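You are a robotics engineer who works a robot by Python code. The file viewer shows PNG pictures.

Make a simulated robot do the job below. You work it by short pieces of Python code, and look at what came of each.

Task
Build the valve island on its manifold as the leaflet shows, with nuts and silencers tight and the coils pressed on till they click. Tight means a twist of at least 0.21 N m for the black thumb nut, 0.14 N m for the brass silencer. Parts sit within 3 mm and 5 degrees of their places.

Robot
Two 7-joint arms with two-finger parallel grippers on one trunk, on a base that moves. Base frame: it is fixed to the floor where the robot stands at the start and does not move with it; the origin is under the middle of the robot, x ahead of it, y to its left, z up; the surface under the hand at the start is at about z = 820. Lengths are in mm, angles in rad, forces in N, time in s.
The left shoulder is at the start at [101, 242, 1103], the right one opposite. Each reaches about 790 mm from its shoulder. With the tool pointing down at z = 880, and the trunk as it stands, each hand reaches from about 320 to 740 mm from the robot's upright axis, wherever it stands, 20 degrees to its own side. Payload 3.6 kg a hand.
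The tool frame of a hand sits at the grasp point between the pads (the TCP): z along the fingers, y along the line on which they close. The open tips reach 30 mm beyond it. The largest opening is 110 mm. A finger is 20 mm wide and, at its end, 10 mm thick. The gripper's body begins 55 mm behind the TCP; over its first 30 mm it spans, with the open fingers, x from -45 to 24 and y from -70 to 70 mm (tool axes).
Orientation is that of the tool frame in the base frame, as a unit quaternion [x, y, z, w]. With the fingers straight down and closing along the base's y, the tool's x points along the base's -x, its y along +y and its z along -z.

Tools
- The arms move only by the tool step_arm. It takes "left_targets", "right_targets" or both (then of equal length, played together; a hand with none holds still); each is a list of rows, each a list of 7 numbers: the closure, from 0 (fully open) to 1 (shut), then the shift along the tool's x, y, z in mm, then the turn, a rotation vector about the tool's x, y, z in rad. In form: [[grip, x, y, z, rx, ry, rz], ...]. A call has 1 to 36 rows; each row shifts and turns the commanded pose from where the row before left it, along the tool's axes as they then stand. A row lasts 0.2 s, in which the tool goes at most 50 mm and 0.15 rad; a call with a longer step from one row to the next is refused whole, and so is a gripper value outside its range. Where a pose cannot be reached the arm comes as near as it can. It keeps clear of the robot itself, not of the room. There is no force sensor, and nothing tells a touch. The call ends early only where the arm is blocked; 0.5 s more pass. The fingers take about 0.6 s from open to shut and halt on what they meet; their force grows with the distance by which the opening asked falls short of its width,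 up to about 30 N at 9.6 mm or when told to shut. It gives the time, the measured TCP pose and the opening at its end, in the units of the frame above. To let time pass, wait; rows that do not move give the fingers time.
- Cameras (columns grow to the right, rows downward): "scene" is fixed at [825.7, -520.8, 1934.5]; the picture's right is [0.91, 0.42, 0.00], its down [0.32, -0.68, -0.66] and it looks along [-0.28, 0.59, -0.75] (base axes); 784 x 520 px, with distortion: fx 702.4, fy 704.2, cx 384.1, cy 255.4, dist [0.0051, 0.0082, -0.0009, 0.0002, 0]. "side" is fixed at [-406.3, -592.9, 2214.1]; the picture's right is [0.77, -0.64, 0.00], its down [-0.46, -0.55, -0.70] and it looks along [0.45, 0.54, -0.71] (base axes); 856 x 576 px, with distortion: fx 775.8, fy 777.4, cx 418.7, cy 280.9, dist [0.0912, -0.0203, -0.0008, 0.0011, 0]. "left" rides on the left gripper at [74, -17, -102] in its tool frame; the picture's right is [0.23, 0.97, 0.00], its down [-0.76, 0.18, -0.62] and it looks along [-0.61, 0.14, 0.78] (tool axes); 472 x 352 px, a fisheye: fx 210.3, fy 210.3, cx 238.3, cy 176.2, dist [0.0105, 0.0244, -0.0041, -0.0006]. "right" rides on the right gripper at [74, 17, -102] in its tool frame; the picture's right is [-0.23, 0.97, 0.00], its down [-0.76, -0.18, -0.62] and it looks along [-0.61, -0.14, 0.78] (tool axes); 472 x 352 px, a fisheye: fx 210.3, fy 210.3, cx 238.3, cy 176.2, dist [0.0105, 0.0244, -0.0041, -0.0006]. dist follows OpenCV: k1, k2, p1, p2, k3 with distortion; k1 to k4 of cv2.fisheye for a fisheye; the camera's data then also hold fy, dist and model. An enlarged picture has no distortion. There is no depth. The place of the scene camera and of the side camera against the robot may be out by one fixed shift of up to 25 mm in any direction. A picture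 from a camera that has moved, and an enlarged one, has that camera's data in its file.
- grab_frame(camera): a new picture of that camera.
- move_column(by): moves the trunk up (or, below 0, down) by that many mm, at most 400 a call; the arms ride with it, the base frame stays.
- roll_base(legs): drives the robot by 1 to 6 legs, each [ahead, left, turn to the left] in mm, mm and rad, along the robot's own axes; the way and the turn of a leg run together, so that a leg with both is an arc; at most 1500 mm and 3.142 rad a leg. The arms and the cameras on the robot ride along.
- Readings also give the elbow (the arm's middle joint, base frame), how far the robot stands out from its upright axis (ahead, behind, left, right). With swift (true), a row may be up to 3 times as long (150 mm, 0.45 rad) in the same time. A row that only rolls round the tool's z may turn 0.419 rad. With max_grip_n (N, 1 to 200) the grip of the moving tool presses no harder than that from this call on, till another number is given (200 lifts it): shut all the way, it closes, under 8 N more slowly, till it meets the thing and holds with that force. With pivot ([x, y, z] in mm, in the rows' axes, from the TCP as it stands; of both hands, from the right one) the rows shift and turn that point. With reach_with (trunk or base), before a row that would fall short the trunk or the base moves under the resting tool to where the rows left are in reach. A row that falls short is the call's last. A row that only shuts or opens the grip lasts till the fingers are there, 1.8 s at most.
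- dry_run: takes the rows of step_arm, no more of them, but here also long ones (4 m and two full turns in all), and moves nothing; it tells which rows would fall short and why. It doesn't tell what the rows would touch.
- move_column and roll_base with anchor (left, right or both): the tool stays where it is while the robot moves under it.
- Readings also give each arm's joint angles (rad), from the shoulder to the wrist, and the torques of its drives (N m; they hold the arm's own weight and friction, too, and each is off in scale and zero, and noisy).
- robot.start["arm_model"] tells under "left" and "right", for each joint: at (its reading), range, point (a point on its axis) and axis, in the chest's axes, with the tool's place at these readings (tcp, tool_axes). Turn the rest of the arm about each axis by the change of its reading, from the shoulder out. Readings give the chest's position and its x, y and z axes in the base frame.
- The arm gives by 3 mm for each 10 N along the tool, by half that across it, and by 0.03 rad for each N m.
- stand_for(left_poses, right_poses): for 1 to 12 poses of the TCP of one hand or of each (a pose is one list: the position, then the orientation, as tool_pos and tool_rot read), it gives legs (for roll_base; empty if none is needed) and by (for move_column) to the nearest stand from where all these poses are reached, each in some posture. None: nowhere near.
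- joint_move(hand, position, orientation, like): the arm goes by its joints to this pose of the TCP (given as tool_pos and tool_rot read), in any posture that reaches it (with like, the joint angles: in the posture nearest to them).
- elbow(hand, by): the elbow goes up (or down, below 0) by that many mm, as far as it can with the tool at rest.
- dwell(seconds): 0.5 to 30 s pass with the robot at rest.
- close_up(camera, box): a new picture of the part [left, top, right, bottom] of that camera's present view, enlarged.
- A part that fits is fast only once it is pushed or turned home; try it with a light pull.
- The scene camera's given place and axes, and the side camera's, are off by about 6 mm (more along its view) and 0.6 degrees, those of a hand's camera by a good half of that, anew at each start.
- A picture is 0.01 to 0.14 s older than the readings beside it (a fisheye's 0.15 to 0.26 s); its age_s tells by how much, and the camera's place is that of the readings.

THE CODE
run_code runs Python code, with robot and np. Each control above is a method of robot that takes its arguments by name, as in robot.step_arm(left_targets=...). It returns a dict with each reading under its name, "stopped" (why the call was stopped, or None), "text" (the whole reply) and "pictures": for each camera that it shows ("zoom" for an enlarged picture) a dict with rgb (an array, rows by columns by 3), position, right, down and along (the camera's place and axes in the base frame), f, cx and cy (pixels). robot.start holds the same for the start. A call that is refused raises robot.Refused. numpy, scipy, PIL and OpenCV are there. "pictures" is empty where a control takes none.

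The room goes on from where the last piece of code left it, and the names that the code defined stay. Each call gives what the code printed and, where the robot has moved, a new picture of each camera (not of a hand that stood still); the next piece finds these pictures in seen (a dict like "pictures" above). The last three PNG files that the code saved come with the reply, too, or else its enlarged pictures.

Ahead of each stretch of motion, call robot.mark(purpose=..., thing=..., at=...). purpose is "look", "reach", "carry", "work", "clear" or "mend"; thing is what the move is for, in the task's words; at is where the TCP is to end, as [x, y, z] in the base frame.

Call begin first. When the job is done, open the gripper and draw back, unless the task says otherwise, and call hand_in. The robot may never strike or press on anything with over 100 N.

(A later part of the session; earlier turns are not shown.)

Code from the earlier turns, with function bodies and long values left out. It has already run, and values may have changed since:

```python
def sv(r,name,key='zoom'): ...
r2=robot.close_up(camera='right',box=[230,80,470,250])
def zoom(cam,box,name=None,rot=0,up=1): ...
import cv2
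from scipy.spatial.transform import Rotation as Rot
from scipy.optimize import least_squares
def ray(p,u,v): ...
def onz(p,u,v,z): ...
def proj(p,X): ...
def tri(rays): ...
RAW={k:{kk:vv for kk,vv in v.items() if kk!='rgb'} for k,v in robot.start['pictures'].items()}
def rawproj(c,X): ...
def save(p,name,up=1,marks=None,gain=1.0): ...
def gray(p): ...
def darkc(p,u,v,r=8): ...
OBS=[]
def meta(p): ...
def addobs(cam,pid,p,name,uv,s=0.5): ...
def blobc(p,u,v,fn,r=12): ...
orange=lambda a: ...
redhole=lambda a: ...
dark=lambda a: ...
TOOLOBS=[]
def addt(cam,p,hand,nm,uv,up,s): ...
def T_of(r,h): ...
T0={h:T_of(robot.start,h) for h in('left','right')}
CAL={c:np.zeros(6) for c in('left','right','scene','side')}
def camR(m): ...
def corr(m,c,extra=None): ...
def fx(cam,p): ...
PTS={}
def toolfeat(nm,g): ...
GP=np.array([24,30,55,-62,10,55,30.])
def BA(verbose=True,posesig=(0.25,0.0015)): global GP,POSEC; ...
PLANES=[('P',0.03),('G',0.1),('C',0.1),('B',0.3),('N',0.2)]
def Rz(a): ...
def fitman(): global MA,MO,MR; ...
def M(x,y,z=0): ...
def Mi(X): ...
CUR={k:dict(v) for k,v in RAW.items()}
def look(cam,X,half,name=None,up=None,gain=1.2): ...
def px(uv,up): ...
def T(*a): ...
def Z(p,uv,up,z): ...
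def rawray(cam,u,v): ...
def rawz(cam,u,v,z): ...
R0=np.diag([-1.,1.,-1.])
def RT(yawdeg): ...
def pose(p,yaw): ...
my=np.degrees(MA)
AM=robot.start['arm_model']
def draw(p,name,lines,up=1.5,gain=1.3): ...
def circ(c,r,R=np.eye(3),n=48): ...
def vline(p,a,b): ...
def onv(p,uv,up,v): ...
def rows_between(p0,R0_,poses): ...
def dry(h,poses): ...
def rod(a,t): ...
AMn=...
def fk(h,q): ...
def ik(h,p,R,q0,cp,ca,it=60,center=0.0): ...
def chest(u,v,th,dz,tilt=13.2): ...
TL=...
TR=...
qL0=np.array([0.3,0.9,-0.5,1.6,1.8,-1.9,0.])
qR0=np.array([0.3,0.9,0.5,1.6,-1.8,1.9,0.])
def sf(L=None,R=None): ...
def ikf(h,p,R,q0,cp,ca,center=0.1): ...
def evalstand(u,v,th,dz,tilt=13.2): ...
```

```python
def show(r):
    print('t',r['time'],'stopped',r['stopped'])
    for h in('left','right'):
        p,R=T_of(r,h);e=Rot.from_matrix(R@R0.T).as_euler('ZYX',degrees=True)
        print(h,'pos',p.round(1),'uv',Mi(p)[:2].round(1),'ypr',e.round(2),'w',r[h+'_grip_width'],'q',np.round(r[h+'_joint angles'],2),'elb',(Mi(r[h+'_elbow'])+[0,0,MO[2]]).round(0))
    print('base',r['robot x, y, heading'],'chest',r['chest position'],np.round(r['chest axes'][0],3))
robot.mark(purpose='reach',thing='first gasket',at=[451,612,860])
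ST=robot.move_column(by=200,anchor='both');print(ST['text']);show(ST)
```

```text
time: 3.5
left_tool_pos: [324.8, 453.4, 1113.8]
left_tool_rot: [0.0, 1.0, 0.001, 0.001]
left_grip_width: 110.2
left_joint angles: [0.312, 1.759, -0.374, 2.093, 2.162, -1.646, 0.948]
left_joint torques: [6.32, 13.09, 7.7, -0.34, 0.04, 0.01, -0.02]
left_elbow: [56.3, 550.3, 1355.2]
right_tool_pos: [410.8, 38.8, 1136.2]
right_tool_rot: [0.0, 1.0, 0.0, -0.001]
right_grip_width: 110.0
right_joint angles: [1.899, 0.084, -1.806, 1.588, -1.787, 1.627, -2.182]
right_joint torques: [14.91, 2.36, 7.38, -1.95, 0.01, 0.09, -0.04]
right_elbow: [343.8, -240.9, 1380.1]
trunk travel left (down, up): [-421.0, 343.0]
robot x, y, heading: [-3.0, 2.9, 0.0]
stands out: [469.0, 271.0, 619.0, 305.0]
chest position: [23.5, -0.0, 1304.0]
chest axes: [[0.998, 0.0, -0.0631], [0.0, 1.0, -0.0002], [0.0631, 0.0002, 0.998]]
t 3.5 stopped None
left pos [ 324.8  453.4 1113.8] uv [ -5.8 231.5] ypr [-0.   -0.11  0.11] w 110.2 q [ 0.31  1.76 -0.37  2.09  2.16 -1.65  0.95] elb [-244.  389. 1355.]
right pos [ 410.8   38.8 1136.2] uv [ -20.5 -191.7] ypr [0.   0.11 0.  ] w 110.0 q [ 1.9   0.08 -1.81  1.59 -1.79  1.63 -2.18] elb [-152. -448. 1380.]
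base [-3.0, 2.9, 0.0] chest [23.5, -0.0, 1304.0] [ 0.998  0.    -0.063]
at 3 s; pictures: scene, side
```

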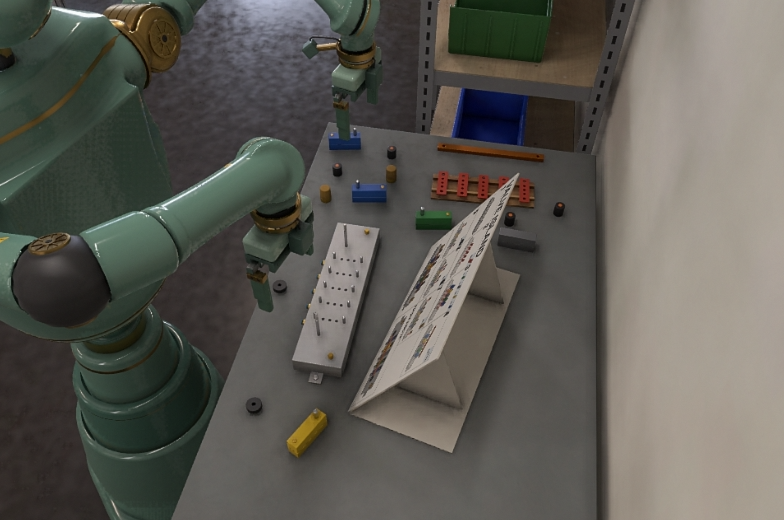

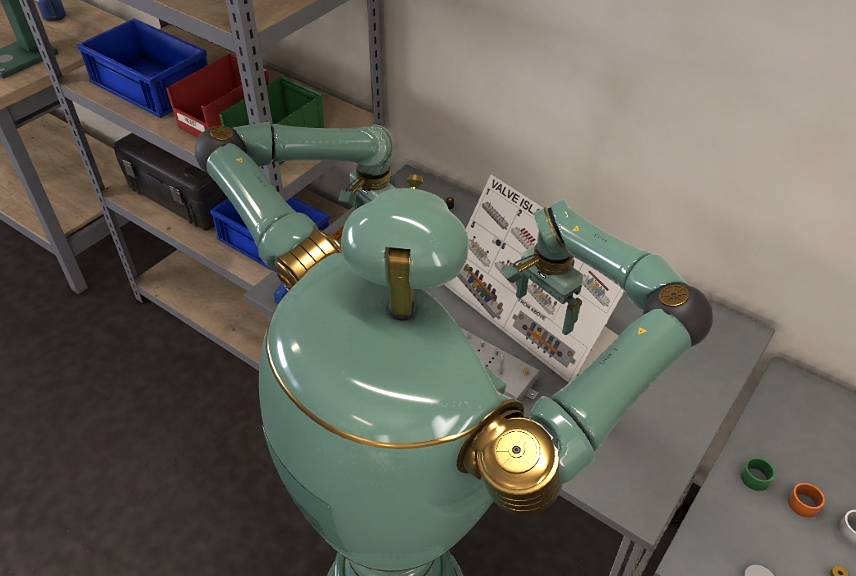

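```python
CMD={h:list(T_of(ST,h)) for h in('left','right')}
def W(u,v,z): return np.r_[M(u,v)[:2],z]
def virt(stand):
    u,v,th=stand;b=M(u,v);b[2]=0;Rb=Rz(MA+np.radians(th));b0=np.array([-3,2.9,0])
    return lambda p,yaw:(b0+Rb.T@(np.asarray(p,float)-b),Rb.T@RT(yaw))
def vdry(stand,h,seq,park=None):
    f=virt(stand);poses=[(0,)+f(p,y) for p,y in seq]
    o='right' if h=='left' else 'left'
    pk=(0,np.array([420,-250,1100.]),RT(0)) if o=='right' else (0,)+tuple(CMD['left'])
    kw={h+'_targets':rows_between(*CMD[h],[(0,)+tuple(CMD[h])]+poses),o+'_targets':rows_between(*CMD[o],[pk]*(len(poses)+1))}
    r=robot.dry_run(**kw);return r['text'][:330]
def up(p,dz): return np.asarray(p,float)+[0,0,dz]
def pp(p,y,q,y2,lift=90,mid=True):
    s=[(up(p,lift),y),(p,y),(up(p,lift),y)]
    s+=[((up(p,lift)+up(q,lift))/2,(y+y2)/2),(up(q,lift),y2),(q,y2)]
    return s
ym=my-180
def tests(stand):
    print('== stand',stand)
    for n,h,seq in [('g0','left',pp([451,612,860],-73,M(0,76,30),ym)),('g4','left',pp([627,667,860],-73,M(0,-76,30),ym)),
      ('blue0','left',pp([318,511,866],24.8,M(0,76,50),ym)),('green','left',pp([479,493,866],24.7,M(0,-38,50),ym)),
      ('blue1','left',[(W(50,430,1000),-90)]+pp([181,647,866],-153,M(0,-76,50),ym)),('grey','left',[(W(250,330,1000),-90)]+pp([658,512,866],-169,M(0,0,50),ym)),
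      ('bar','left',pp([512,770,850],15,M(-12,0,66),-76)),('c3','left',pp([714,644,856],-80,M(28,-76,70),ym,70)),
      ('c0','left',pp([212,555,856],-80,M(28,76,70),ym,70)),('s0','left',pp([228,467,860],-80,M(22,156,45),ym,70)),
      ('s1','left',pp([334,588,860],-80,M(22,-156,45),ym)),('N0L','left',[(W(0,100,980),-90)]+pp([265,201,850],-120,M(-12,112,78),ym,70)),
      ('N0R','right',[(W(-50,-100,980),-90)]+pp([265,201,850],-150,M(-12,112,78),ym,70)),('N1','right',pp([360,-49,850],-90,M(-12,-112,78),ym)),
      ('yel','right',pp([473,-58,866],-102,M(0,38,50),ym))]:
        print(n,vdry(stand,h,seq))
tests((-285,120,-38))
```

```text
== stand (-285, 120, -38)
g0 every row is in reach
g4 every row is in reach
blue0 left hand would fall short: row 2, 3, 4, 5, 6 (row 2: joint 4 at its end (1 is at the shoulder); short by 147.0 mm and 0.419 rad; another posture of the arm reaches the last pose; with reach_with the robot looks for a place from which the rows are in reach)
green every row is in reach
blue1 left hand would fall short: row 3, 5, 6, 7, 8 (row 3: joint 4 at its end (1 is at the shoulder); short by 155.0 mm and 1.065 rad; another posture of the arm reaches the last pose; with reach_with the robot looks for a place from which the rows are in reach)
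grey every row is in reach
bar every row is in reach
c3 every row is in reach
c0 left hand would fall short: row 2, 3, 4, 5, 6, 7 (row 2: joint 4 at its end (1 is at the shoulder); short by 256.0 mm and 0.628 rad; another posture of the arm reaches the last pose; with reach_with the robot looks for a place from which the rows are in reach)
s0 left hand would fall short: row 2, 3, 4, 5, 6, 7 (row 2: joint 4 at its end (1 is at the shoulder); short by 257.0 mm and 0.646 rad; another posture of the arm reaches the last pose; with reach_with the robot looks for a place from which the rows are in reach)
s1 left hand would fall short: row 2, 4, 5, 6, 7 (row 2: joint 4 at its end (1 is at the shoulder); short by 92.0 mm and 0.314 rad; the last pose is in reach with the trunk moved by 50.0 mm; with reach_with the robot looks for a place from which the rows are in reach)
N0L left hand would fall short: row 2, 3, 4, 5, 6, 7 (row 2: joint 4 at its end (1 is at the shoulder); short by 114.0 mm and 0.384 rad; another posture of the arm reaches the last pose; with reach_with the robot looks for a place from which the rows are in reach)
N0R right hand would fall short: row 3, 4, 5, 6, 7, 8 (row 3: the arm would meet the robot's body; short by 33.0 mm and 0.262 rad; another posture of the arm reaches the last pose; with reach_with the robot looks for a place from which the rows are in reach)
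N1 every row is in reach
yel every row is in reach
at 3 s; pictures: scene, side
```

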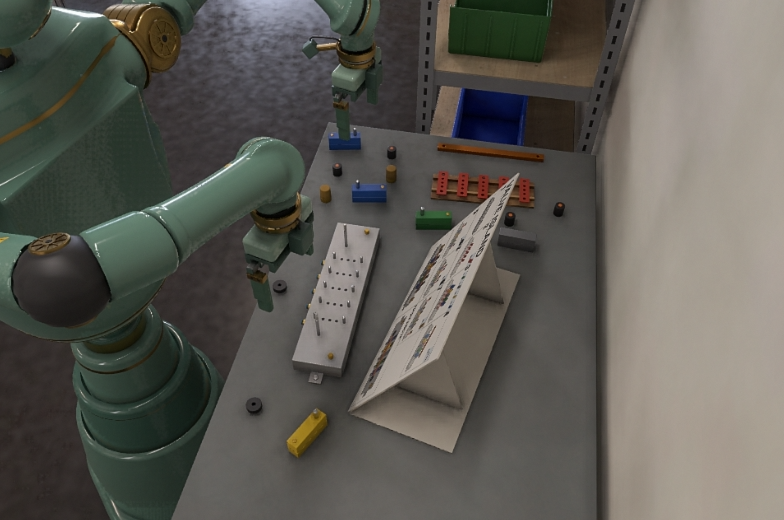

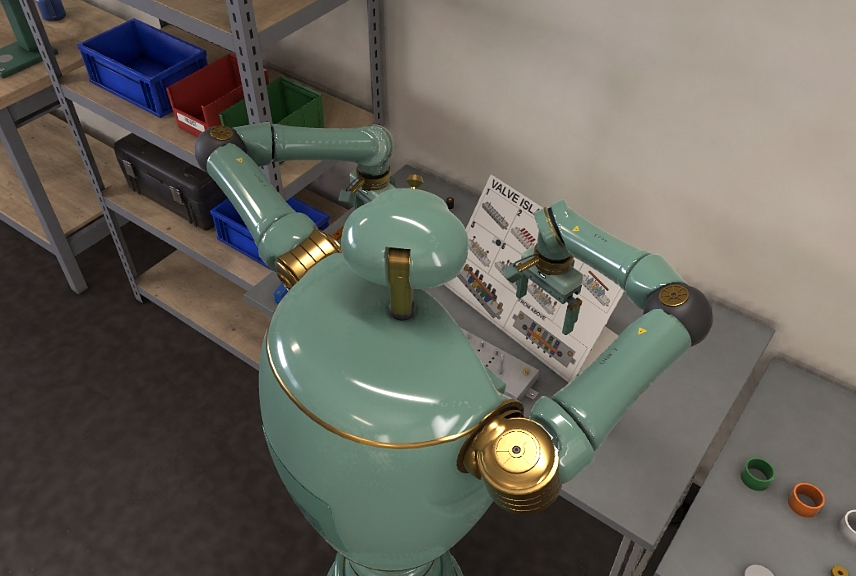

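```python
for q4 in(0.035,0.3,0.5,2.3,2.51):
    q=np.array(AM['left']['at']);q[3]=q4;_,_,P,_=fk('left',q);print(q4,np.linalg.norm(P[5]-P[1]).round(0))
def short(s): return 'ok' if s.startswith('every') else s[s.find('row'):][:75]
def tests2(stand):
    print('== stand',stand)
    def nearp(p,y,q,y2,via,lift=45,l2=60):
        return [(via,y),(up(p,lift),y),(p,y),(up(p,lift),y),(via,(y+y2)/2),(up(q,l2),y2),(q,y2)]
    for n,h,seq in [('g4','left',pp([627,667,860],-73,M(0,-76,30),ym,60)),
      ('blue0','left',nearp([318,511,866],24.8,M(0,76,50),ym,W(110,260,950))),
      ('blue1','left',[(W(150,430,960),-90)]+nearp([181,647,866],-153,M(0,-76,50),ym,W(90,400,940))),
      ('c3','left',pp([714,644,856],-80,M(28,-76,70),ym,50)),
      ('c0','left',nearp([212,555,856],-80,M(28,76,70),ym,W(70,380,930),25)),('s0','left',nearp([228,467,860],-80,M(22,156,45),ym,W(70,260,930),30)),
      ('N0R','right',[(W(-50,-100,980),-90)]+pp([265,201,850],-130,M(-12,112,78),ym,60)),
      ('yel','right',pp([473,-58,866],-102,M(0,38,50),ym))]:
        print(' ',n,short(vdry(stand,h,seq)))
for s in[(-295,140,-36),(-310,150,-40),(-300,170,-42)]: tests2(s)
```

```text
0.035 601.0
0.3 602.0
0.5 596.0
2.3 299.0
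2.51 243.0
== stand (-295, 140, -36)
  g4 ok
  blue0 row 3, 5, 6 (row 3: joint 4 at its end (1 is at the shoulder); short by 21.
  blue1 ok
  c3 ok
  c0 row 3, 5, 6 (row 3: joint 4 at its end (1 is at the shoulder); short by 76.
  s0 row 3, 5, 6 (row 3: joint 4 at its end (1 is at the shoulder); short by 115
  N0R row 3, 5, 6, 7 (row 3: the arm would meet the robot's body; short by 4.0 mm
  yel ok
== stand (-310, 150, -40)
  g4 ok
  blue0 row 3, 5, 6 (row 3: joint 4 at its end (1 is at the shoulder); short by 11.
  blue1 ok
  c3 ok
  c0 row 3, 6 (row 3: joint 4 at its end (1 is at the shoulder); short by 65.0 m
  s0 row 3, 5, 6 (row 3: joint 4 at its end (1 is at the shoulder); short by 108
  N0R ok
  yel ok
== stand (-300, 170, -42)
  g4 ok
  blue0 row 3, 5, 6 (row 3: joint 4 at its end (1 is at the shoulder); short by 41.
  blue1 row 4, 7 (row 4: joint 4 at its end (1 is at the shoulder); short by 109.0 
  c3 ok
  c0 row 3, 5, 6, 7 (row 3: joint 4 at its end (1 is at the shoulder); short by 
  s0 row 3, 4, 5, 6 (row 3: joint 4 at its end (1 is at the shoulder); short by 
  N0R ok
  yel ok
at 3 s; pictures: scene, side
```

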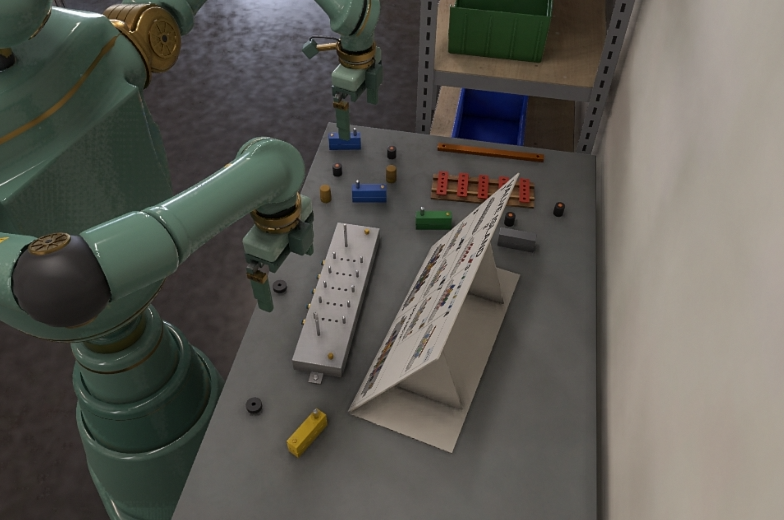

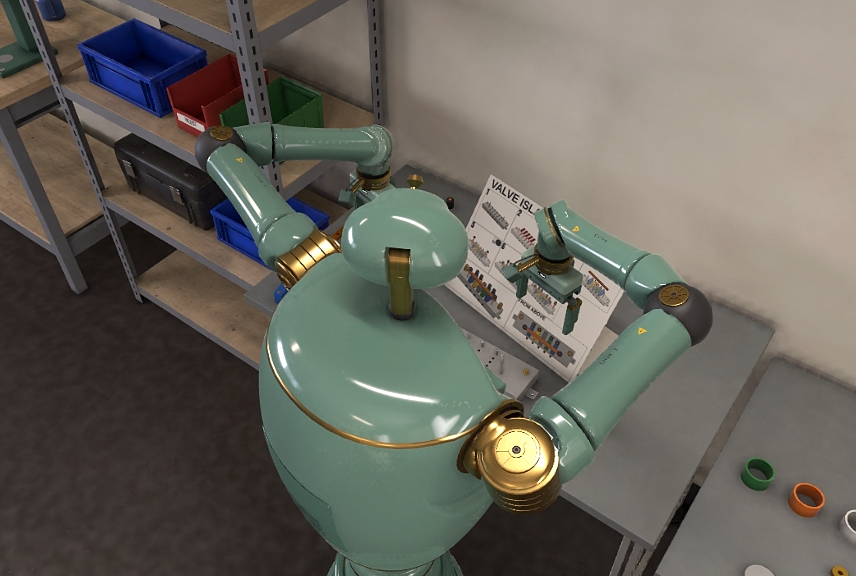

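```python
for s in[(-330,135,-38),(-335,125,-38)]:
    tests2(s)
    print('  grey',short(vdry(s,'left',[(W(250,330,1000),-90)]+pp([658,512,866],-169,M(0,0,50),ym,60))),'bar',short(vdry(s,'left',pp([512,770,850],15,M(-12,0,66),-76))),
      'green',short(vdry(s,'left',pp([479,493,866],24.7,M(0,-38,50),ym,70))),'g0',short(vdry(s,'left',pp([451,612,860],-73,M(0,76,30),ym,70))),
      'st0 high',short(vdry(s,'left',[(M(60,200,120),-120),(M(0,76,120),ym),(M(0,76,50),ym),(M(28,76,110),ym)])),
      'stud0R',short(vdry(s,'right',[(W(-50,-100,980),-90),(M(-12,112,110),-150),(M(-12,112,78),-150),(M(-12,112,78),-60),(M(-12,112,78),-30),(M(-12,112,78),-150),(M(-12,112,78),-250)])))
```

```text
== stand (-330, 135, -38)
  g4 ok
  blue0 ok
  blue1 ok
  c3 row 3 (row 3: the arm is stretched; short by 45.0 mm and 0.0 rad; the last 
  c0 ok
  s0 row 3, 5, 6 (row 3: joint 4 at its end (1 is at the shoulder); short by 75.
  N0R ok
  yel ok
  grey ok bar ok green ok g0 ok st0 high ok stud0R ok
== stand (-335, 125, -38)
  g4 ok
  blue0 ok
  blue1 ok
  c3 row 2, 3, 4 (row 2: the arm is stretched; short by 5.0 mm and 0.017 rad; th
  c0 ok
  s0 row 3, 5, 6 (row 3: joint 4 at its end (1 is at the shoulder); short by 69.
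  N0R ok
  yel ok
  grey ok bar ok green ok g0 ok st0 high ok stud0R ok
at 3 s; pictures: scene, side
```

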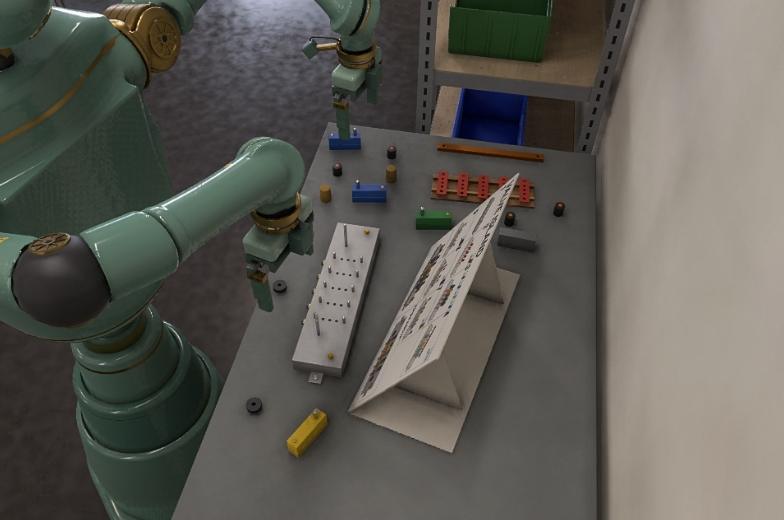

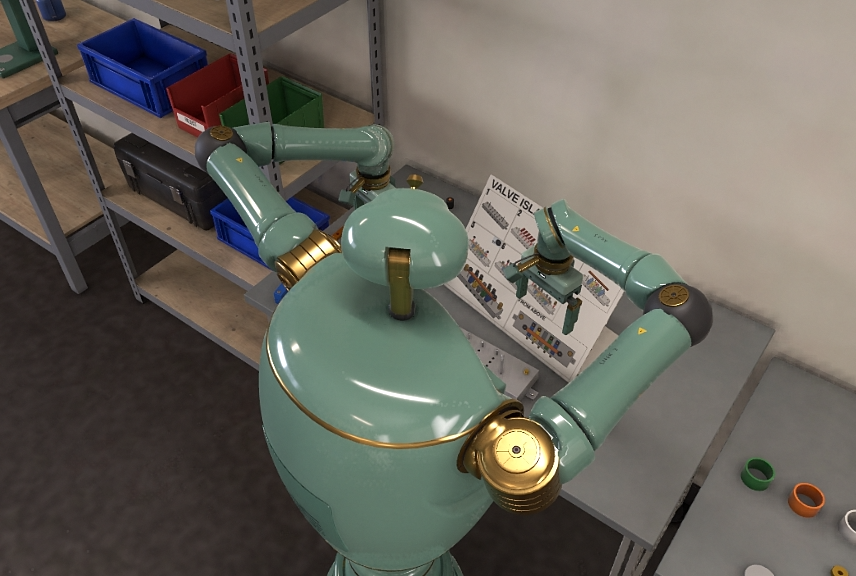

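```python
def arc_leg(u,v,th,st):
    x,y,h=st['robot x, y, heading'];d=M(u,v)[:2]-[x,y];dth=MA+np.radians(th)-h
    d=Rz(-h)[:2,:2]@d
    V=np.eye(2) if abs(dth)<1e-4 else np.array([[np.sin(dth),-(1-np.cos(dth))],[1-np.cos(dth),np.sin(dth)]])/dth
    a=np.linalg.solve(V,d);return [float(a[0]),float(a[1]),float(dth)]
leg=arc_leg(-332,130,-38,ST);print(leg,M(-332,130))
robot.mark(purpose='reach',thing='first gasket',at=[451,612,860])
ST=robot.roll_base(legs=[leg]);show(ST);b=ST['robot x, y, heading'];print(Mi([b[0],b[1],0]),np.degrees(b[2]-MA))
```

```text
[-23.765039329155403, 277.8311968679906, -0.4238421719994897] [ 31.94226215 277.44859572 849.6951988 ]
t 6.3 stopped None
left pos [ 519.6  549.4 1115.3] uv [206.2 278.6] ypr [-24.71  -0.2    0.16] w 110.2 q [ 0.31  1.76 -0.37  2.09  2.16 -1.65  0.95] elb [  52.  519. 1356.]
right pos [ 424.6  136.7 1137.4] uv [ 16.1 -99.8] ypr [-2.471e+01  1.100e-01 -2.000e-02] w 110.0 q [ 1.9   0.08 -1.81  1.59 -1.79  1.63 -2.18] elb [-208. -279. 1380.]
base [32.6, 271.3, -0.427] chest [55.9, 262.5, 1303.9] [ 0.908 -0.415 -0.063]
[-332.81886969  123.87078301 -849.6951988 ] -38.18093021685748
at 6 s; pictures: scene, right, left, side
```

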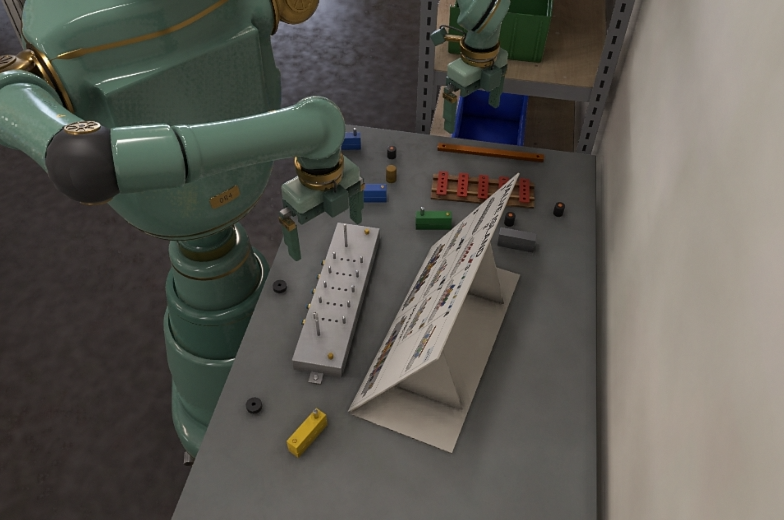

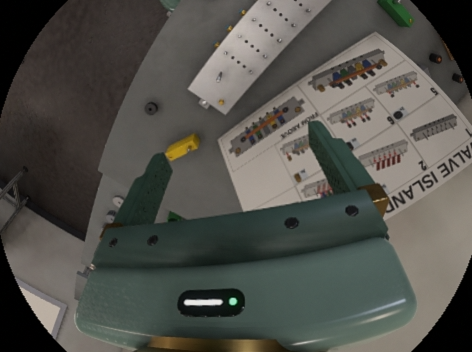

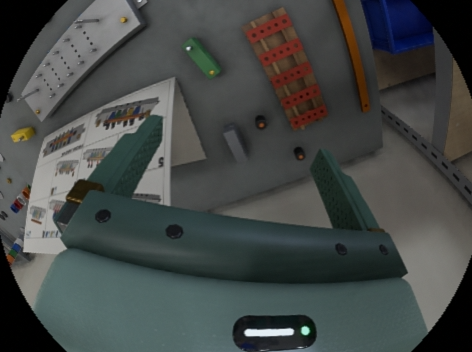

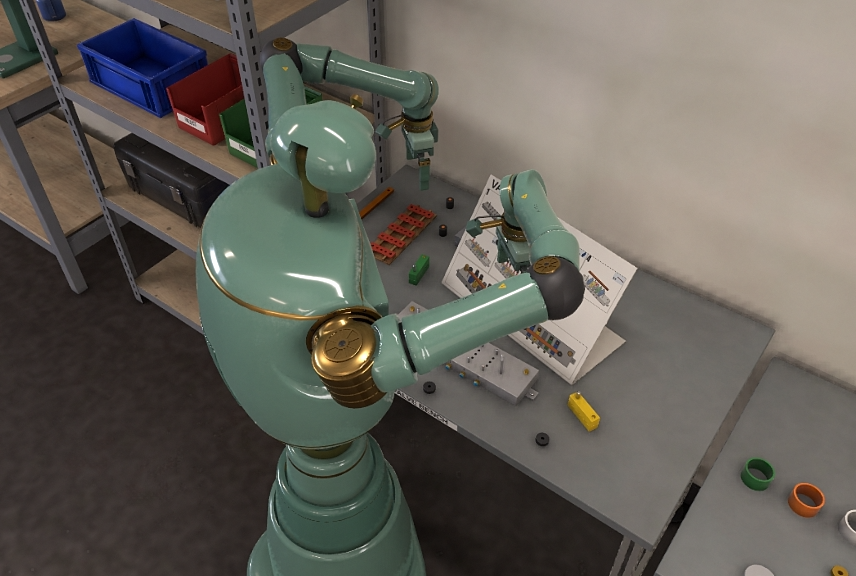

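```python
def refresh(cams=('left','right')):
    for c in cams:
        p=robot.grab_frame(camera=c)['pictures'][c];CUR[c]=meta(p)
def camtool(h,st):
    # camera meta from tool pose (nominal mount)
    p,R=T_of(st,h);m=dict(RAW[h]);p0,R0_=T0[h]
    m['position']=p+R@R0_.T@(RAW[h]['position']-p0)
    for k in('right','down','along'): m[k]=R@R0_.T@RAW[h][k]
    return m
def lookpts(cam,Xs,name=None,pad=6,gain=1.2,marks=True):
    c=fx(cam,CUR[cam]);uv=rawproj(c,np.asarray(Xs,float).reshape(-1,3));W_,H_={'scene':(784,520),'side':(856,576)}.get(cam,(472,352))
    lo=np.maximum(uv.min(0)-pad,0);hi=np.minimum(uv.max(0)+pad,[W_,H_])
    p=zoom(cam,[int(lo[0]),int(lo[1]),int(np.ceil(hi[0])),int(np.ceil(hi[1]))]);q=fx(cam,p);q['raw']=p;q['cam']=cam
    if name: save(q,name,1.5 if cam in('scene','side') else 2,gain=gain,marks=proj(q,np.asarray(Xs,float).reshape(-1,3)) if marks else None)
    return q
def findblob(q,X,rad,fn,search=2.2,minc=20):
    # centroid of blob of radius rad (mm, horizontal disc) near X, worked in the rectified plane
    n=41;s=rad*search;t=np.linspace(-s,s,n);xx,yy=np.meshgrid(t,t)
    P=np.asarray(X,float)+np.stack([xx,yy,0*xx],-1);uv=proj(q,P.reshape(-1,3)).reshape(n,n,2).astype(np.float32)
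    H_,W_=np.asarray(q['rgb']).shape[:2]
    if uv.min()<1 or uv[...,0].max()>W_-2 or uv[...,1].max()>H_-2: return None
    im=cv2.remap(fn(np.asarray(q['rgb']).astype(np.float32)),uv[...,0],uv[...,1],cv2.INTER_LINEAR)
    sm=cv2.GaussianBlur(im,(0,0),3);k=np.unravel_index(np.argmax(sm-0.002*np.abs(sm).max()*(xx**2+yy**2)/rad**2),sm.shape)
    hi=np.median(im[max(k[0]-2,0):k[0]+3,max(k[1]-2,0):k[1]+3]);bg=np.median(np.r_[im[0],im[-1],im[:,0],im[:,-1]])
    if hi-bg<minc: return None
    w=np.clip(((im-bg)/(hi-bg)-0.3)/0.4,0,1);_,lab=cv2.connectedComponents((w>0).astype(np.uint8));w=w*(lab==lab[k])
    if w[0].any() or w[-1].any() or w[:,0].any() or w[:,-1].any(): return None
    area=w.sum()*(t[1]-t[0])**2
    if not .8<area/(np.pi*rad**2)<1.25: return None
    return np.asarray(X,float)+[(w*xx).sum()/w.sum(),(w*yy).sum()/w.sum(),0]
PID=[0]
def autoobs(cam,names,name=None,add=True,pid=None,q=None):
    if q is None: q=lookpts(cam,[PTS[n] for n in names],name,pad=8)
    out={}
    for n in names:
        rad,fn={'P':(2.95,dark),'C':(4.0,orange)}[n[0]]
        X=findblob(q,PTS[n],rad,fn)
        if X is None: continue
        out[n]=X-PTS[n]
        if add: addobs(cam,PID[0] if pid is None else pid,q['raw'],n,proj(q,X),0.4)
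    if out: 
        D=np.array(list(out.values()));print(cam,len(out),'of',len(names),'mean off (u,v)',(D.mean(0)@MR)[:2].round(2),'sd',D.std(0)[:2].round(2))
    else: print(cam,'nothing found')
    return out
PN=[f'P{i}{j}' for i in range(5) for j in range(3)]
refresh();PID[0]=1
print(CUR['left']['position'],camtool('left',ST)['position'])
o=autoobs('right',PN,'a.png');o=autoobs('left',PN,'b.png');o=autoobs('left',['C2','C3'],'c.png');print(o)
```

```text
[ 445.3  566.3 1214.9] [ 445.29172272  564.57286779 1217.05914706]
right 13 of 15 mean off (u,v) [-0.16 -0.1 ] sd [0.05 0.03]
left nothing found
left 2 of 2 mean off (u,v) [1.3  2.93] sd [0.19 0.07]
{'C2': array([0.75889135, 3.22492042, 0.        ]), 'C3': array([0.38743307, 3.08538501, 0.        ])}
at 6 s; pictures: a.png, b.png, c.png
```

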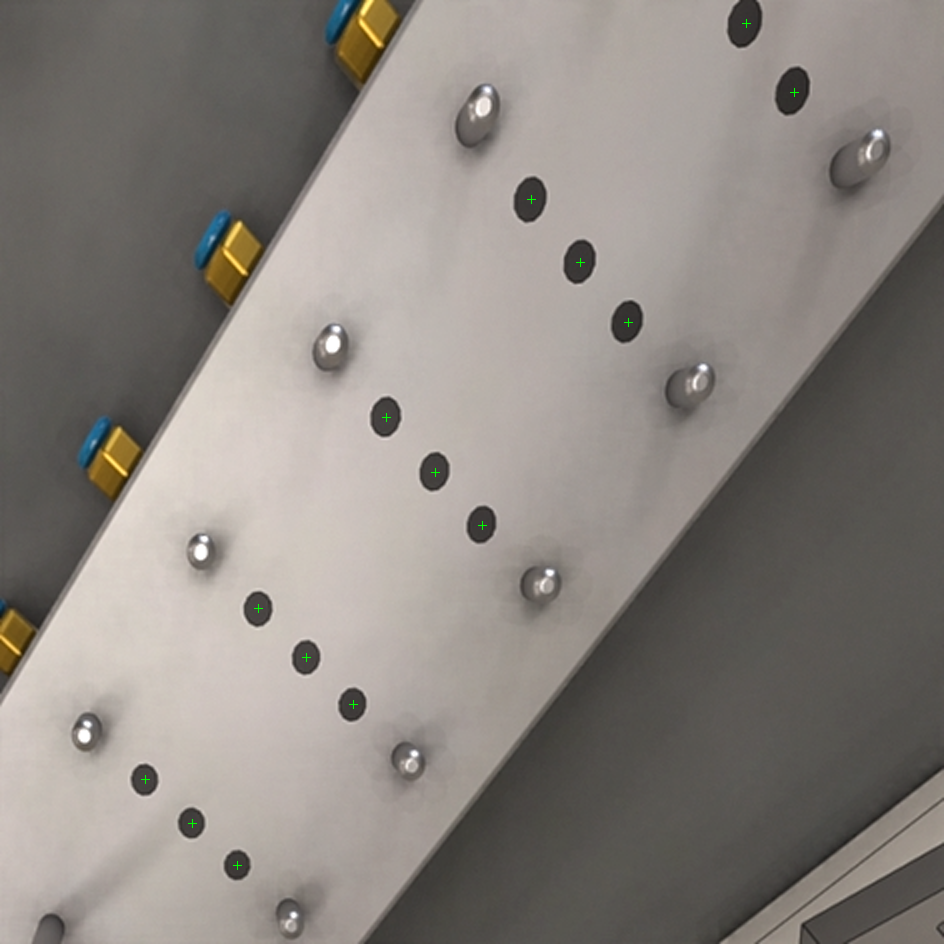

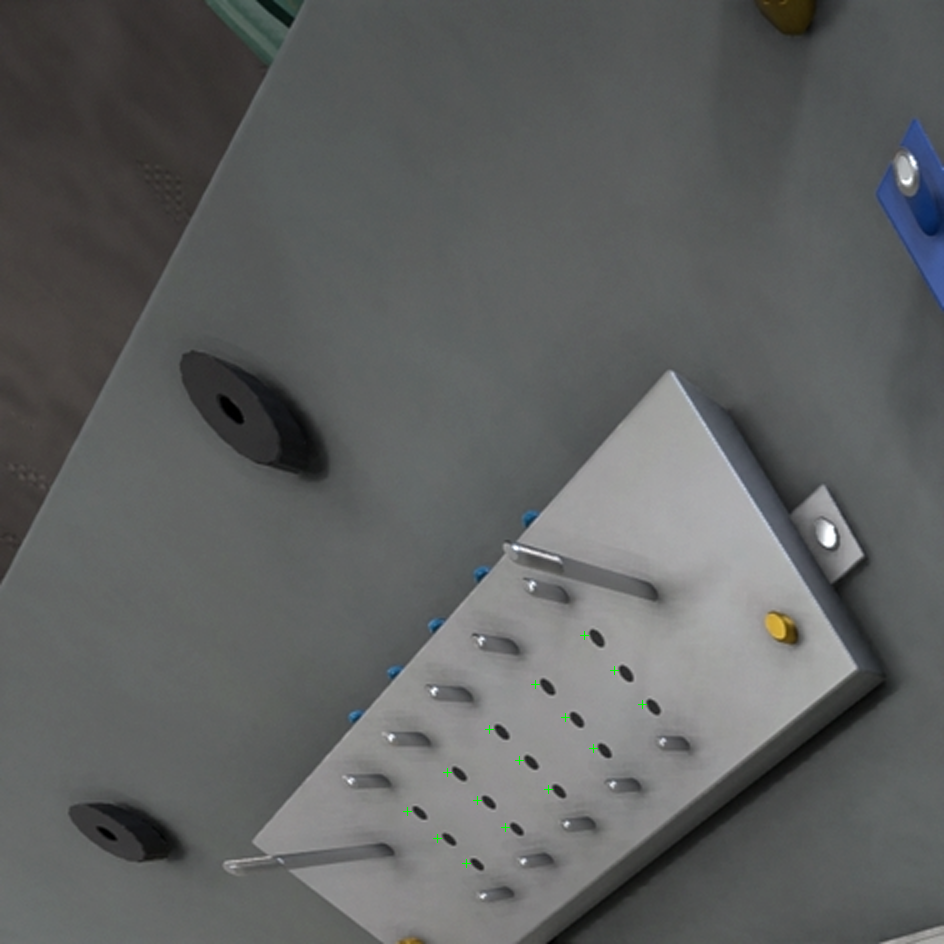

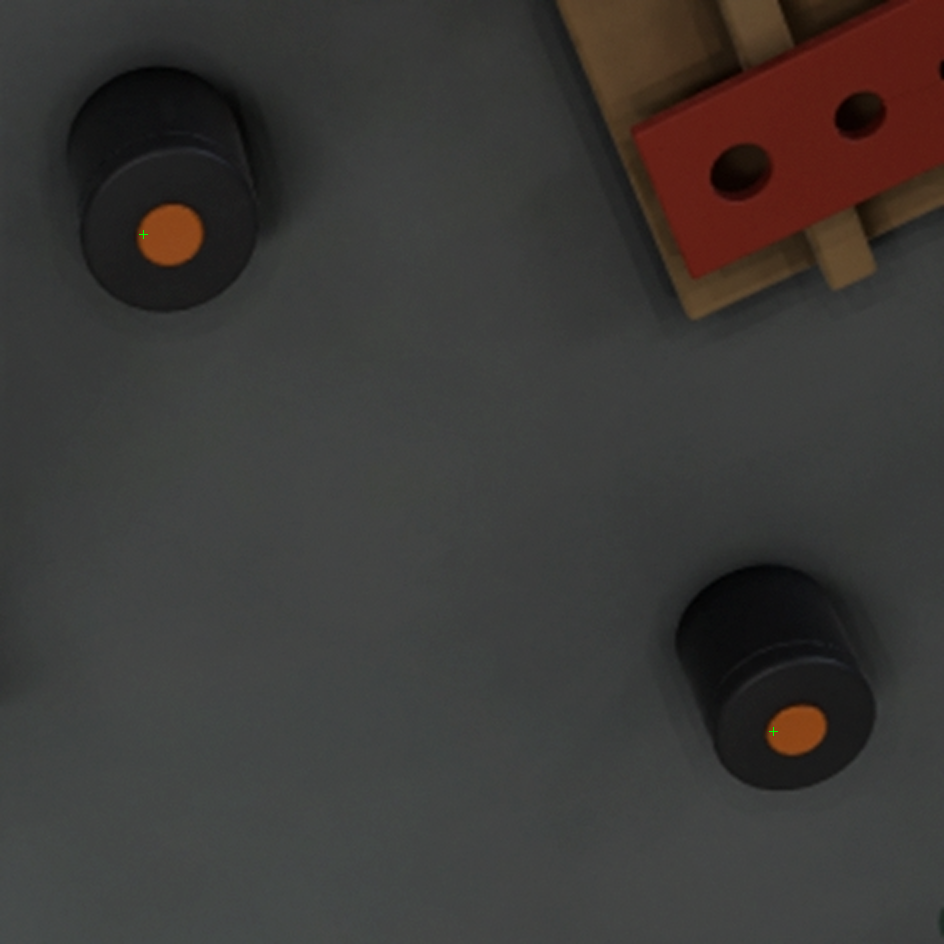

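```python
r=robot.grab_frame(camera='left');print(r['text'])
def mount(h,r,p):
    P,R=T_of(r,h);return R.T@(np.array(p['position'])-P),(R.T@camR(p))
for rr,p in((robot.start,robot.start['pictures']['left']),(r,r['pictures']['left']),(ST,seen['left'])):
    a_,b_=mount('left',rr,p);print(rr['left_tool_pos'],rr['left_tool_rot'],p['position'],a_.round(2),b_.T.round(4).ravel())
r2=robot.grab_frame(camera='right')
for rr,p in((robot.start,robot.start['pictures']['right']),(r2,r2['pictures']['right']),(ST,seen['right'])):
    a_,b_=mount('right',rr,p);print(rr['right_tool_pos'],rr['right_tool_rot'],p['position'],a_.round(2),b_.T.round(4).ravel())
```

```text
taken
[324.9, 453.4, 1114.6] [0.0, 1.0, 0.002, 0.002] [ 251.   436.  1216.3] [  73.49  -16.99 -102.06] [ 0.2271  0.9739  0.0013 -0.7631  0.1787 -0.6211 -0.6051  0.1401  0.7837]
Traceback (most recent call last):
  File "code29", line 6, in <module>
    a_,b_=mount('left',rr,p);print(rr['left_tool_pos'],rr['left_tool_rot'],p['position'],a_.round(2),b_.T.round(4).ravel())
          ~~~~~^^^^^^^^^^^^^
  File "code29", line 4, in mount
    P,R=T_of(r,h);return R.T@(np.array(p['position'])-P),(R.T@camR(p))
        ~~~~^^^^^
  File "code11", line 8, in T_of
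    def T_of(r,h): return np.array(r[h+'_tool_pos'],float),Rot.from_quat(r[h+'_tool_rot']).as_matrix()
                                   ~^^^^^^^^^^^^^^^
KeyError: 'left_tool_pos'
at 6 s; pictures: none, as the robot has not moved
```

```python
print(r.keys(),ST['pictures'].keys())
r2=robot.grab_frame(camera='right')
for h,rg in(('left',r),('right',r2)):
    for rr,p in((robot.start,robot.start['pictures'][h]),(ST,rg['pictures'][h]),(ST,seen[h])):
        a_,b_=mount(h,rr,p);print(rr[h+'_tool_pos'],rr[h+'_tool_rot'],p['position'],a_.round(2),b_.T.round(4).ravel(),p['age_s'])
```

```text
dict_keys(['stopped', 'text', 'taken', 'pictures']) dict_keys([])
[324.9, 453.4, 1114.6] [0.0, 1.0, 0.002, 0.002] [ 251.   436.  1216.3] [  73.49  -16.99 -102.06] [ 0.2271  0.9739  0.0013 -0.7631  0.1787 -0.6211 -0.6051  0.1401  0.7837] 0.215
[519.6, 549.4, 1115.3] [0.214, 0.977, 0.001, 0.002] [ 445.3  566.3 1214.9] [ 74.21 -15.43 -99.9 ] [ 0.2303  0.9731 -0.0012 -0.7619  0.1796 -0.6223 -0.6053  0.1443  0.7828] 0.2
[519.6, 549.4, 1115.3] [0.214, 0.977, 0.001, 0.002] [ 445.3  566.3 1214.9] [ 74.21 -15.43 -99.9 ] [ 0.2303  0.9731 -0.0012 -0.7619  0.1796 -0.6223 -0.6053  0.1443  0.7828] 0.2
[410.1, 38.0, 1137.3] [0.0, 1.0, 0.0, -0.001] [ 333.8   54.5 1239.6] [  76.5    16.5  -102.15] [-0.2282  0.9736 -0.0031 -0.7601 -0.1801 -0.6243 -0.6084 -0.1401  0.7812] 0.169
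[424.6, 136.7, 1137.4] [0.214, 0.977, 0.0, -0.001] [ 362.6  183.9 1239.7] [  76.25   16.92 -102.16] [-2.251e-01  9.743e-01  2.000e-04 -7.621e-01 -1.759e-01 -6.231e-01
 -6.070e-01 -1.404e-01  7.822e-01] 0.188
[424.6, 136.7, 1137.4] [0.214, 0.977, 0.0, -0.001] [ 362.6  183.9 1239.7] [  76.25   16.92 -102.16] [-2.251e-01  9.743e-01  2.000e-04 -7.621e-01 -1.759e-01 -6.231e-01
 -6.070e-01 -1.404e-01  7.822e-01] 0.188
at 6 s; pictures: none, as the robot has not moved
```

```python
def detect(q,names,shift=np.zeros(3),search=2.2):
    out={}
    for n in names:
        rad,fn={'P':(2.95,dark),'C':(4.0,orange)}[n[0]]
        X=findblob(q,PTS[n]+shift,rad,fn,search)
        if X is not None: out[n]=proj(q,X)
    return out
qa=lookpts('left',[PTS[n] for n in PN],pad=8);da=detect(qa,PN,np.array([.6,3.2,0]));print(len(da))
for n,uv in da.items(): addobs('left',1,qa['raw'],n,uv,0.4)
qb=lookpts('left',[PTS['C2'],PTS['C3']],pad=8);db=detect(qb,['C2','C3'])
def pnp(items,x0=None,prior=None):
    # items: list of (q (corrected view), dict name->uv); returns extra 6-correction in camera axes
    def f(x):
        r=[(proj(corr(q,x),np.array([PTS[n] for n in d]))-np.array(list(d.values()))).ravel()/0.3 for q,d in items if d]
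        if prior is not None: r.append(x/prior)
        return np.concatenate(r)
    s=least_squares(f,np.zeros(6),x_scale=[1,1,1,.003,.003,.003]);return s.x,np.sqrt(np.diag(np.linalg.inv(s.jac.T@s.jac))),np.sqrt((s.fun**2).mean())*.3
x,sd_,e=pnp([(qa,da),(qb,db)]);print(x.round(4),sd_.round(4),e)
true=corr(qa,x);tl=fx('left',camtool('left',ST))
for nm,m in(('given',qa),('tool',tl)):
    print(nm,(true['position']-m['position']).round(2),np.degrees(Rot.from_matrix(camR(true)@camR(m).T).as_rotvec()).round(3))
```

```text
15
[-2.8208e+00  1.4900e-01 -1.6114e+00 -6.0000e-04 -1.6000e-03 -7.0000e-04] [3.712e-01 7.963e-01 3.176e-01 2.100e-03 8.000e-04 6.000e-04] 0.06935571918095904
given [-1.45 -2.59  1.33] [-0.1   -0.012 -0.023]
tool [-1.42 -0.83 -0.83] [ 0.021 -0.127  0.17 ]
at 6 s; pictures: 150_zoom.png, 151_zoom.png
```

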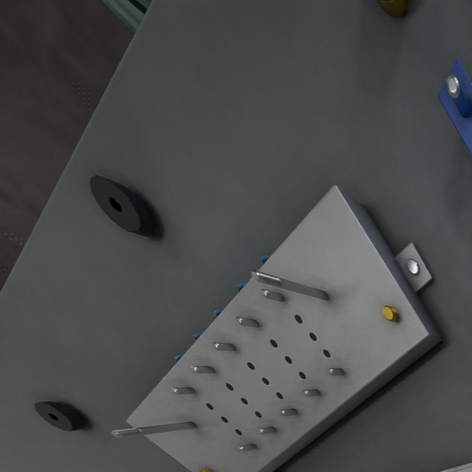

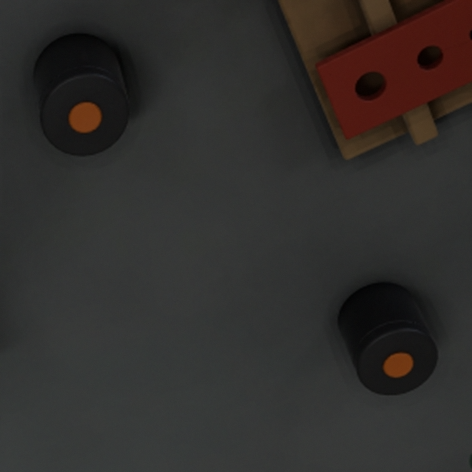

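```python
def nominal(h):
    s=1 if h=='left' else -1;a=np.arctan(0.2335);cz=0.7825;sz=np.sqrt(1-cz*cz)
    right=np.array([s*np.sin(a),np.cos(a),0]);along=np.array([-np.cos(a)*sz,s*np.sin(a)*sz,cz]);down=np.cross(along,right)
    return np.array([74,-s*17.2,-102.]),np.stack([right,down,along],1)
NOM={h:nominal(h) for h in('left','right')}
XH={h:np.zeros(6) for h in NOM}
def mountX(h,x=None):
    x=XH[h] if x is None else x;p,R=NOM[h];return p+x[:3],R@Rot.from_rotvec(x[3:]).as_matrix()
def setpose(m,p,R):
    m2=dict(m);m2['position']=np.array(p,float);m2['right'],m2['down'],m2['along']=R.T;return m2
def view_at(m,h,T,x=None):
    p,R=mountX(h,x);return setpose(m,T[0]+T[1]@p,T[1]@R)
def tool_from_given(h,m):
    p,R=NOM[h];Rt=camR(m)@R.T;return np.array(m['position'])-Rt@p,Rt
def addT(T,x): return T[0]+x[:3],Rot.from_rotvec(x[3:]).as_matrix()@T[1]
def difT(A,B): return np.r_[A[0]-B[0],Rot.from_matrix(A[1]@B[1].T).as_rotvec()]
REST={}
for h in NOM:
    REST[(h,0)]=dict(read=T0[h],given=tool_from_given(h,RAW[h]));REST[(h,1)]=dict(read=T_of(ST,h),given=tool_from_given(h,CUR[h]))
for k,v in REST.items(): v['T']=v['read'];print(k,difT(v['given'],v['read']).round(4))
from scipy.sparse import lil_matrix
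def BA2(verbose=True):
    global GP
    names=sorted({o[3] for o in OBS if o[3] in PTS});ni={n:i for i,n in enumerate(names)}
    poses=[k for k in REST if k[1]==0 or any(o[0]==k[0] and o[1]==k[1] for o in OBS)];pi={p:i for i,p in enumerate(poses)}
    groups={}
    for o in OBS:
        if o[3] in ni: groups.setdefault((o[0],o[1],o[2]['f'],o[2]['cx'],o[2]['cy']),[]).append(o)
    G=[(k[0],k[1],v[0][2],np.array([ni[o[3]] for o in v]),np.array([[o[4],o[5]] for o in v]),np.array([o[6] for o in v])) for k,v in groups.items()]
    x0=np.r_[XH['left'],XH['right'],CAL['scene'],CAL['side'],GP,np.concatenate([difT(REST[p]['T'],REST[p]['read']) for p in poses]),np.concatenate([PTS[n] for n in names])]
    def un(x): return {c:x[6*i:6*i+6] for i,c in enumerate(['left','right','scene','side'])},x[24:31],{p:addT(REST[p]['read'],x[31+6*i:37+6*i]) for p,i in pi.items()},x[31+6*len(poses):].reshape(-1,3)
    sig=np.r_[[0.9]*3,[0.002]*3]
    def res(x,split=False):
        C,g,TT,P=un(x);r=[];info=[]
        vw=lambda cam,pid,m:view_at(m,cam,TT[(cam,pid)],C[cam]) if cam in NOM else corr(m,C[cam])
        for cam,pid,m,idx,uv,s in G:
            e=proj(vw(cam,pid,m),P[idx])-uv;r.append((e/s[:,None]).ravel());info.append((cam,pid,len(idx),np.sqrt((e**2).mean()).round(2)))
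        for cam,pid,m,h,nm,u,v,s in TOOLOBS:
            Th=TT[(h,pid)];e=proj(vw(cam,pid,m),Th[0]+Th[1]@toolfeat(nm,g))-[u,v];r.append(e/s)
        for c in NOM: r.append(C[c]/np.r_[[3]*3,[0.005]*3])
        for c in('scene','side'): r.append(C[c]/np.r_[[15]*3,[0.01]*3])
        r.append((g[4:]-[10,55.1,30])/[1,0.2,0.3])
        for p in poses: r.append(difT(TT[p],REST[p]['read'])/sig);r.append(difT(TT[p],REST[p]['given'])/sig)
        for pre,s in PLANES:
            z=np.array([P[ni[n],2] for n in names if n.startswith(pre)]);r.append((z-z.mean())/s)
        return info if split else np.concatenate(r)
    sol=least_squares(res,x0,x_scale='jac',loss='soft_l1',f_scale=2.0)
    C,GP,TT,P=un(sol.x)
    for c in NOM: XH[c]=C[c].copy()
    for c in('scene','side'): CAL[c]=C[c].copy()
    for n in names: PTS[n]=P[ni[n]].copy()
    for p in poses: REST[p]['T']=TT[p]
    sd=np.sqrt(np.diag(np.linalg.pinv(sol.jac.T@sol.jac)));fitman()
    if verbose:
        for i,c in enumerate(C): print(c,C[c][:3].round(2),np.degrees(C[c][3:]).round(2),'sd',sd[6*i:6*i+3].round(2),np.degrees(sd[6*i+3:6*i+6]).round(2))
        print('grip',GP.round(2),'cost',round(sol.cost,1),'MO',MO.round(2),np.degrees(MA).round(3),'pitch',np.linalg.norm(PTS['P01']-PTS['P41'])/4)
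        for p in poses: print(p,'true-read',difT(TT[p],REST[p]['read']).round(4),'true-given',difT(TT[p],REST[p]['given']).round(4))
    return res(sol.x,True)
np.set_printoptions(suppress=True,linewidth=170)
print(BA2())
```

```text
('left', 0) [ 3.444e-01  1.240e-02 -8.620e-02 -1.700e-03  1.700e-03 -3.000e-04]
('left', 1) [ 5.8080e-01  2.0607e+00 -2.1276e+00  1.3000e-03  2.0000e-04  3.0000e-03]
('right', 0) [-2.2373e+00 -5.0480e-01  3.1280e-01  2.5000e-03 -2.8000e-03 -8.0000e-04]
('right', 1) [-2.027e+00  7.726e-01  2.040e-01 -5.000e-04 -3.000e-04  2.300e-03]
left [-5.3  -1.34  7.9 ] [-0.26 -0.19  0.27] sd [0.37 0.18 0.57] [0.09 0.08 0.07]
right [ 3.    2.98 -1.99] [-0.01  0.04  0.01] sd [0.42 0.19 0.58] [0.11 0.08 0.07]
scene [ 6.73 -2.39 10.4 ] [ 0.19 -0.03  0.19] sd [2.07 2.63 2.65] [0.11 0.08 0.07]
side [-14.56   1.44   8.31] [ 0.22 -0.06 -0.08] sd [2.26 1.77 2.96] [0.06 0.07 0.07]
grip [ 22.82  25.03  45.58 -62.91   9.53  55.26  29.97] cost 32.8 MO [385.53 230.02 848.61] 13.648 pitch 38.15985697443131
('left', 0) true-read [-0.0931  0.5264 -0.1483 -0.0009  0.0004 -0.0005] true-given [-0.4374  0.514  -0.0621  0.0008 -0.0013 -0.0002]
('left', 1) true-read [-0.0022  0.3895 -0.6859  0.0002  0.0004  0.0018] true-given [-0.583  -1.6712  1.4417 -0.0011  0.0002 -0.0013]
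('right', 0) true-read [-0.4703 -0.2301  0.1321  0.0021 -0.0011 -0.0009] true-given [ 1.767   0.2748 -0.1807 -0.0004  0.0016 -0.0001]
('right', 1) true-read [-0.7979  0.2369  0.0109 -0.0005 -0.0004  0.0012] true-given [ 1.2292 -0.5357 -0.1932  0.     -0.0001 -0.0011]
[('left', 0, 15, np.float64(0.04)), ('right', 0, 16, np.float64(0.04)), ('scene', 0, 16, np.float64(0.05)), ('left', 0, 17, np.float64(0.06)), ('scene', 0, 15, np.float64(0.06)), ('side', 0, 14, np.float64(0.05)), ('left', 0, 4, np.float64(0.1)), ('scene', 0, 4, np.float64(0.08)), ('side', 0, 5, np.float64(0.08)), ('right', 0, 2, np.float64(0.24)), ('scene', 0, 2, np.float64(0.16)), ('right', 1, 13, np.float64(0.02)), ('left', 1, 2, np.float64(0.07)), ('left', 1, 15, np.float64(0.04))]
at 6 s; pictures: none, as the robot has not moved
```

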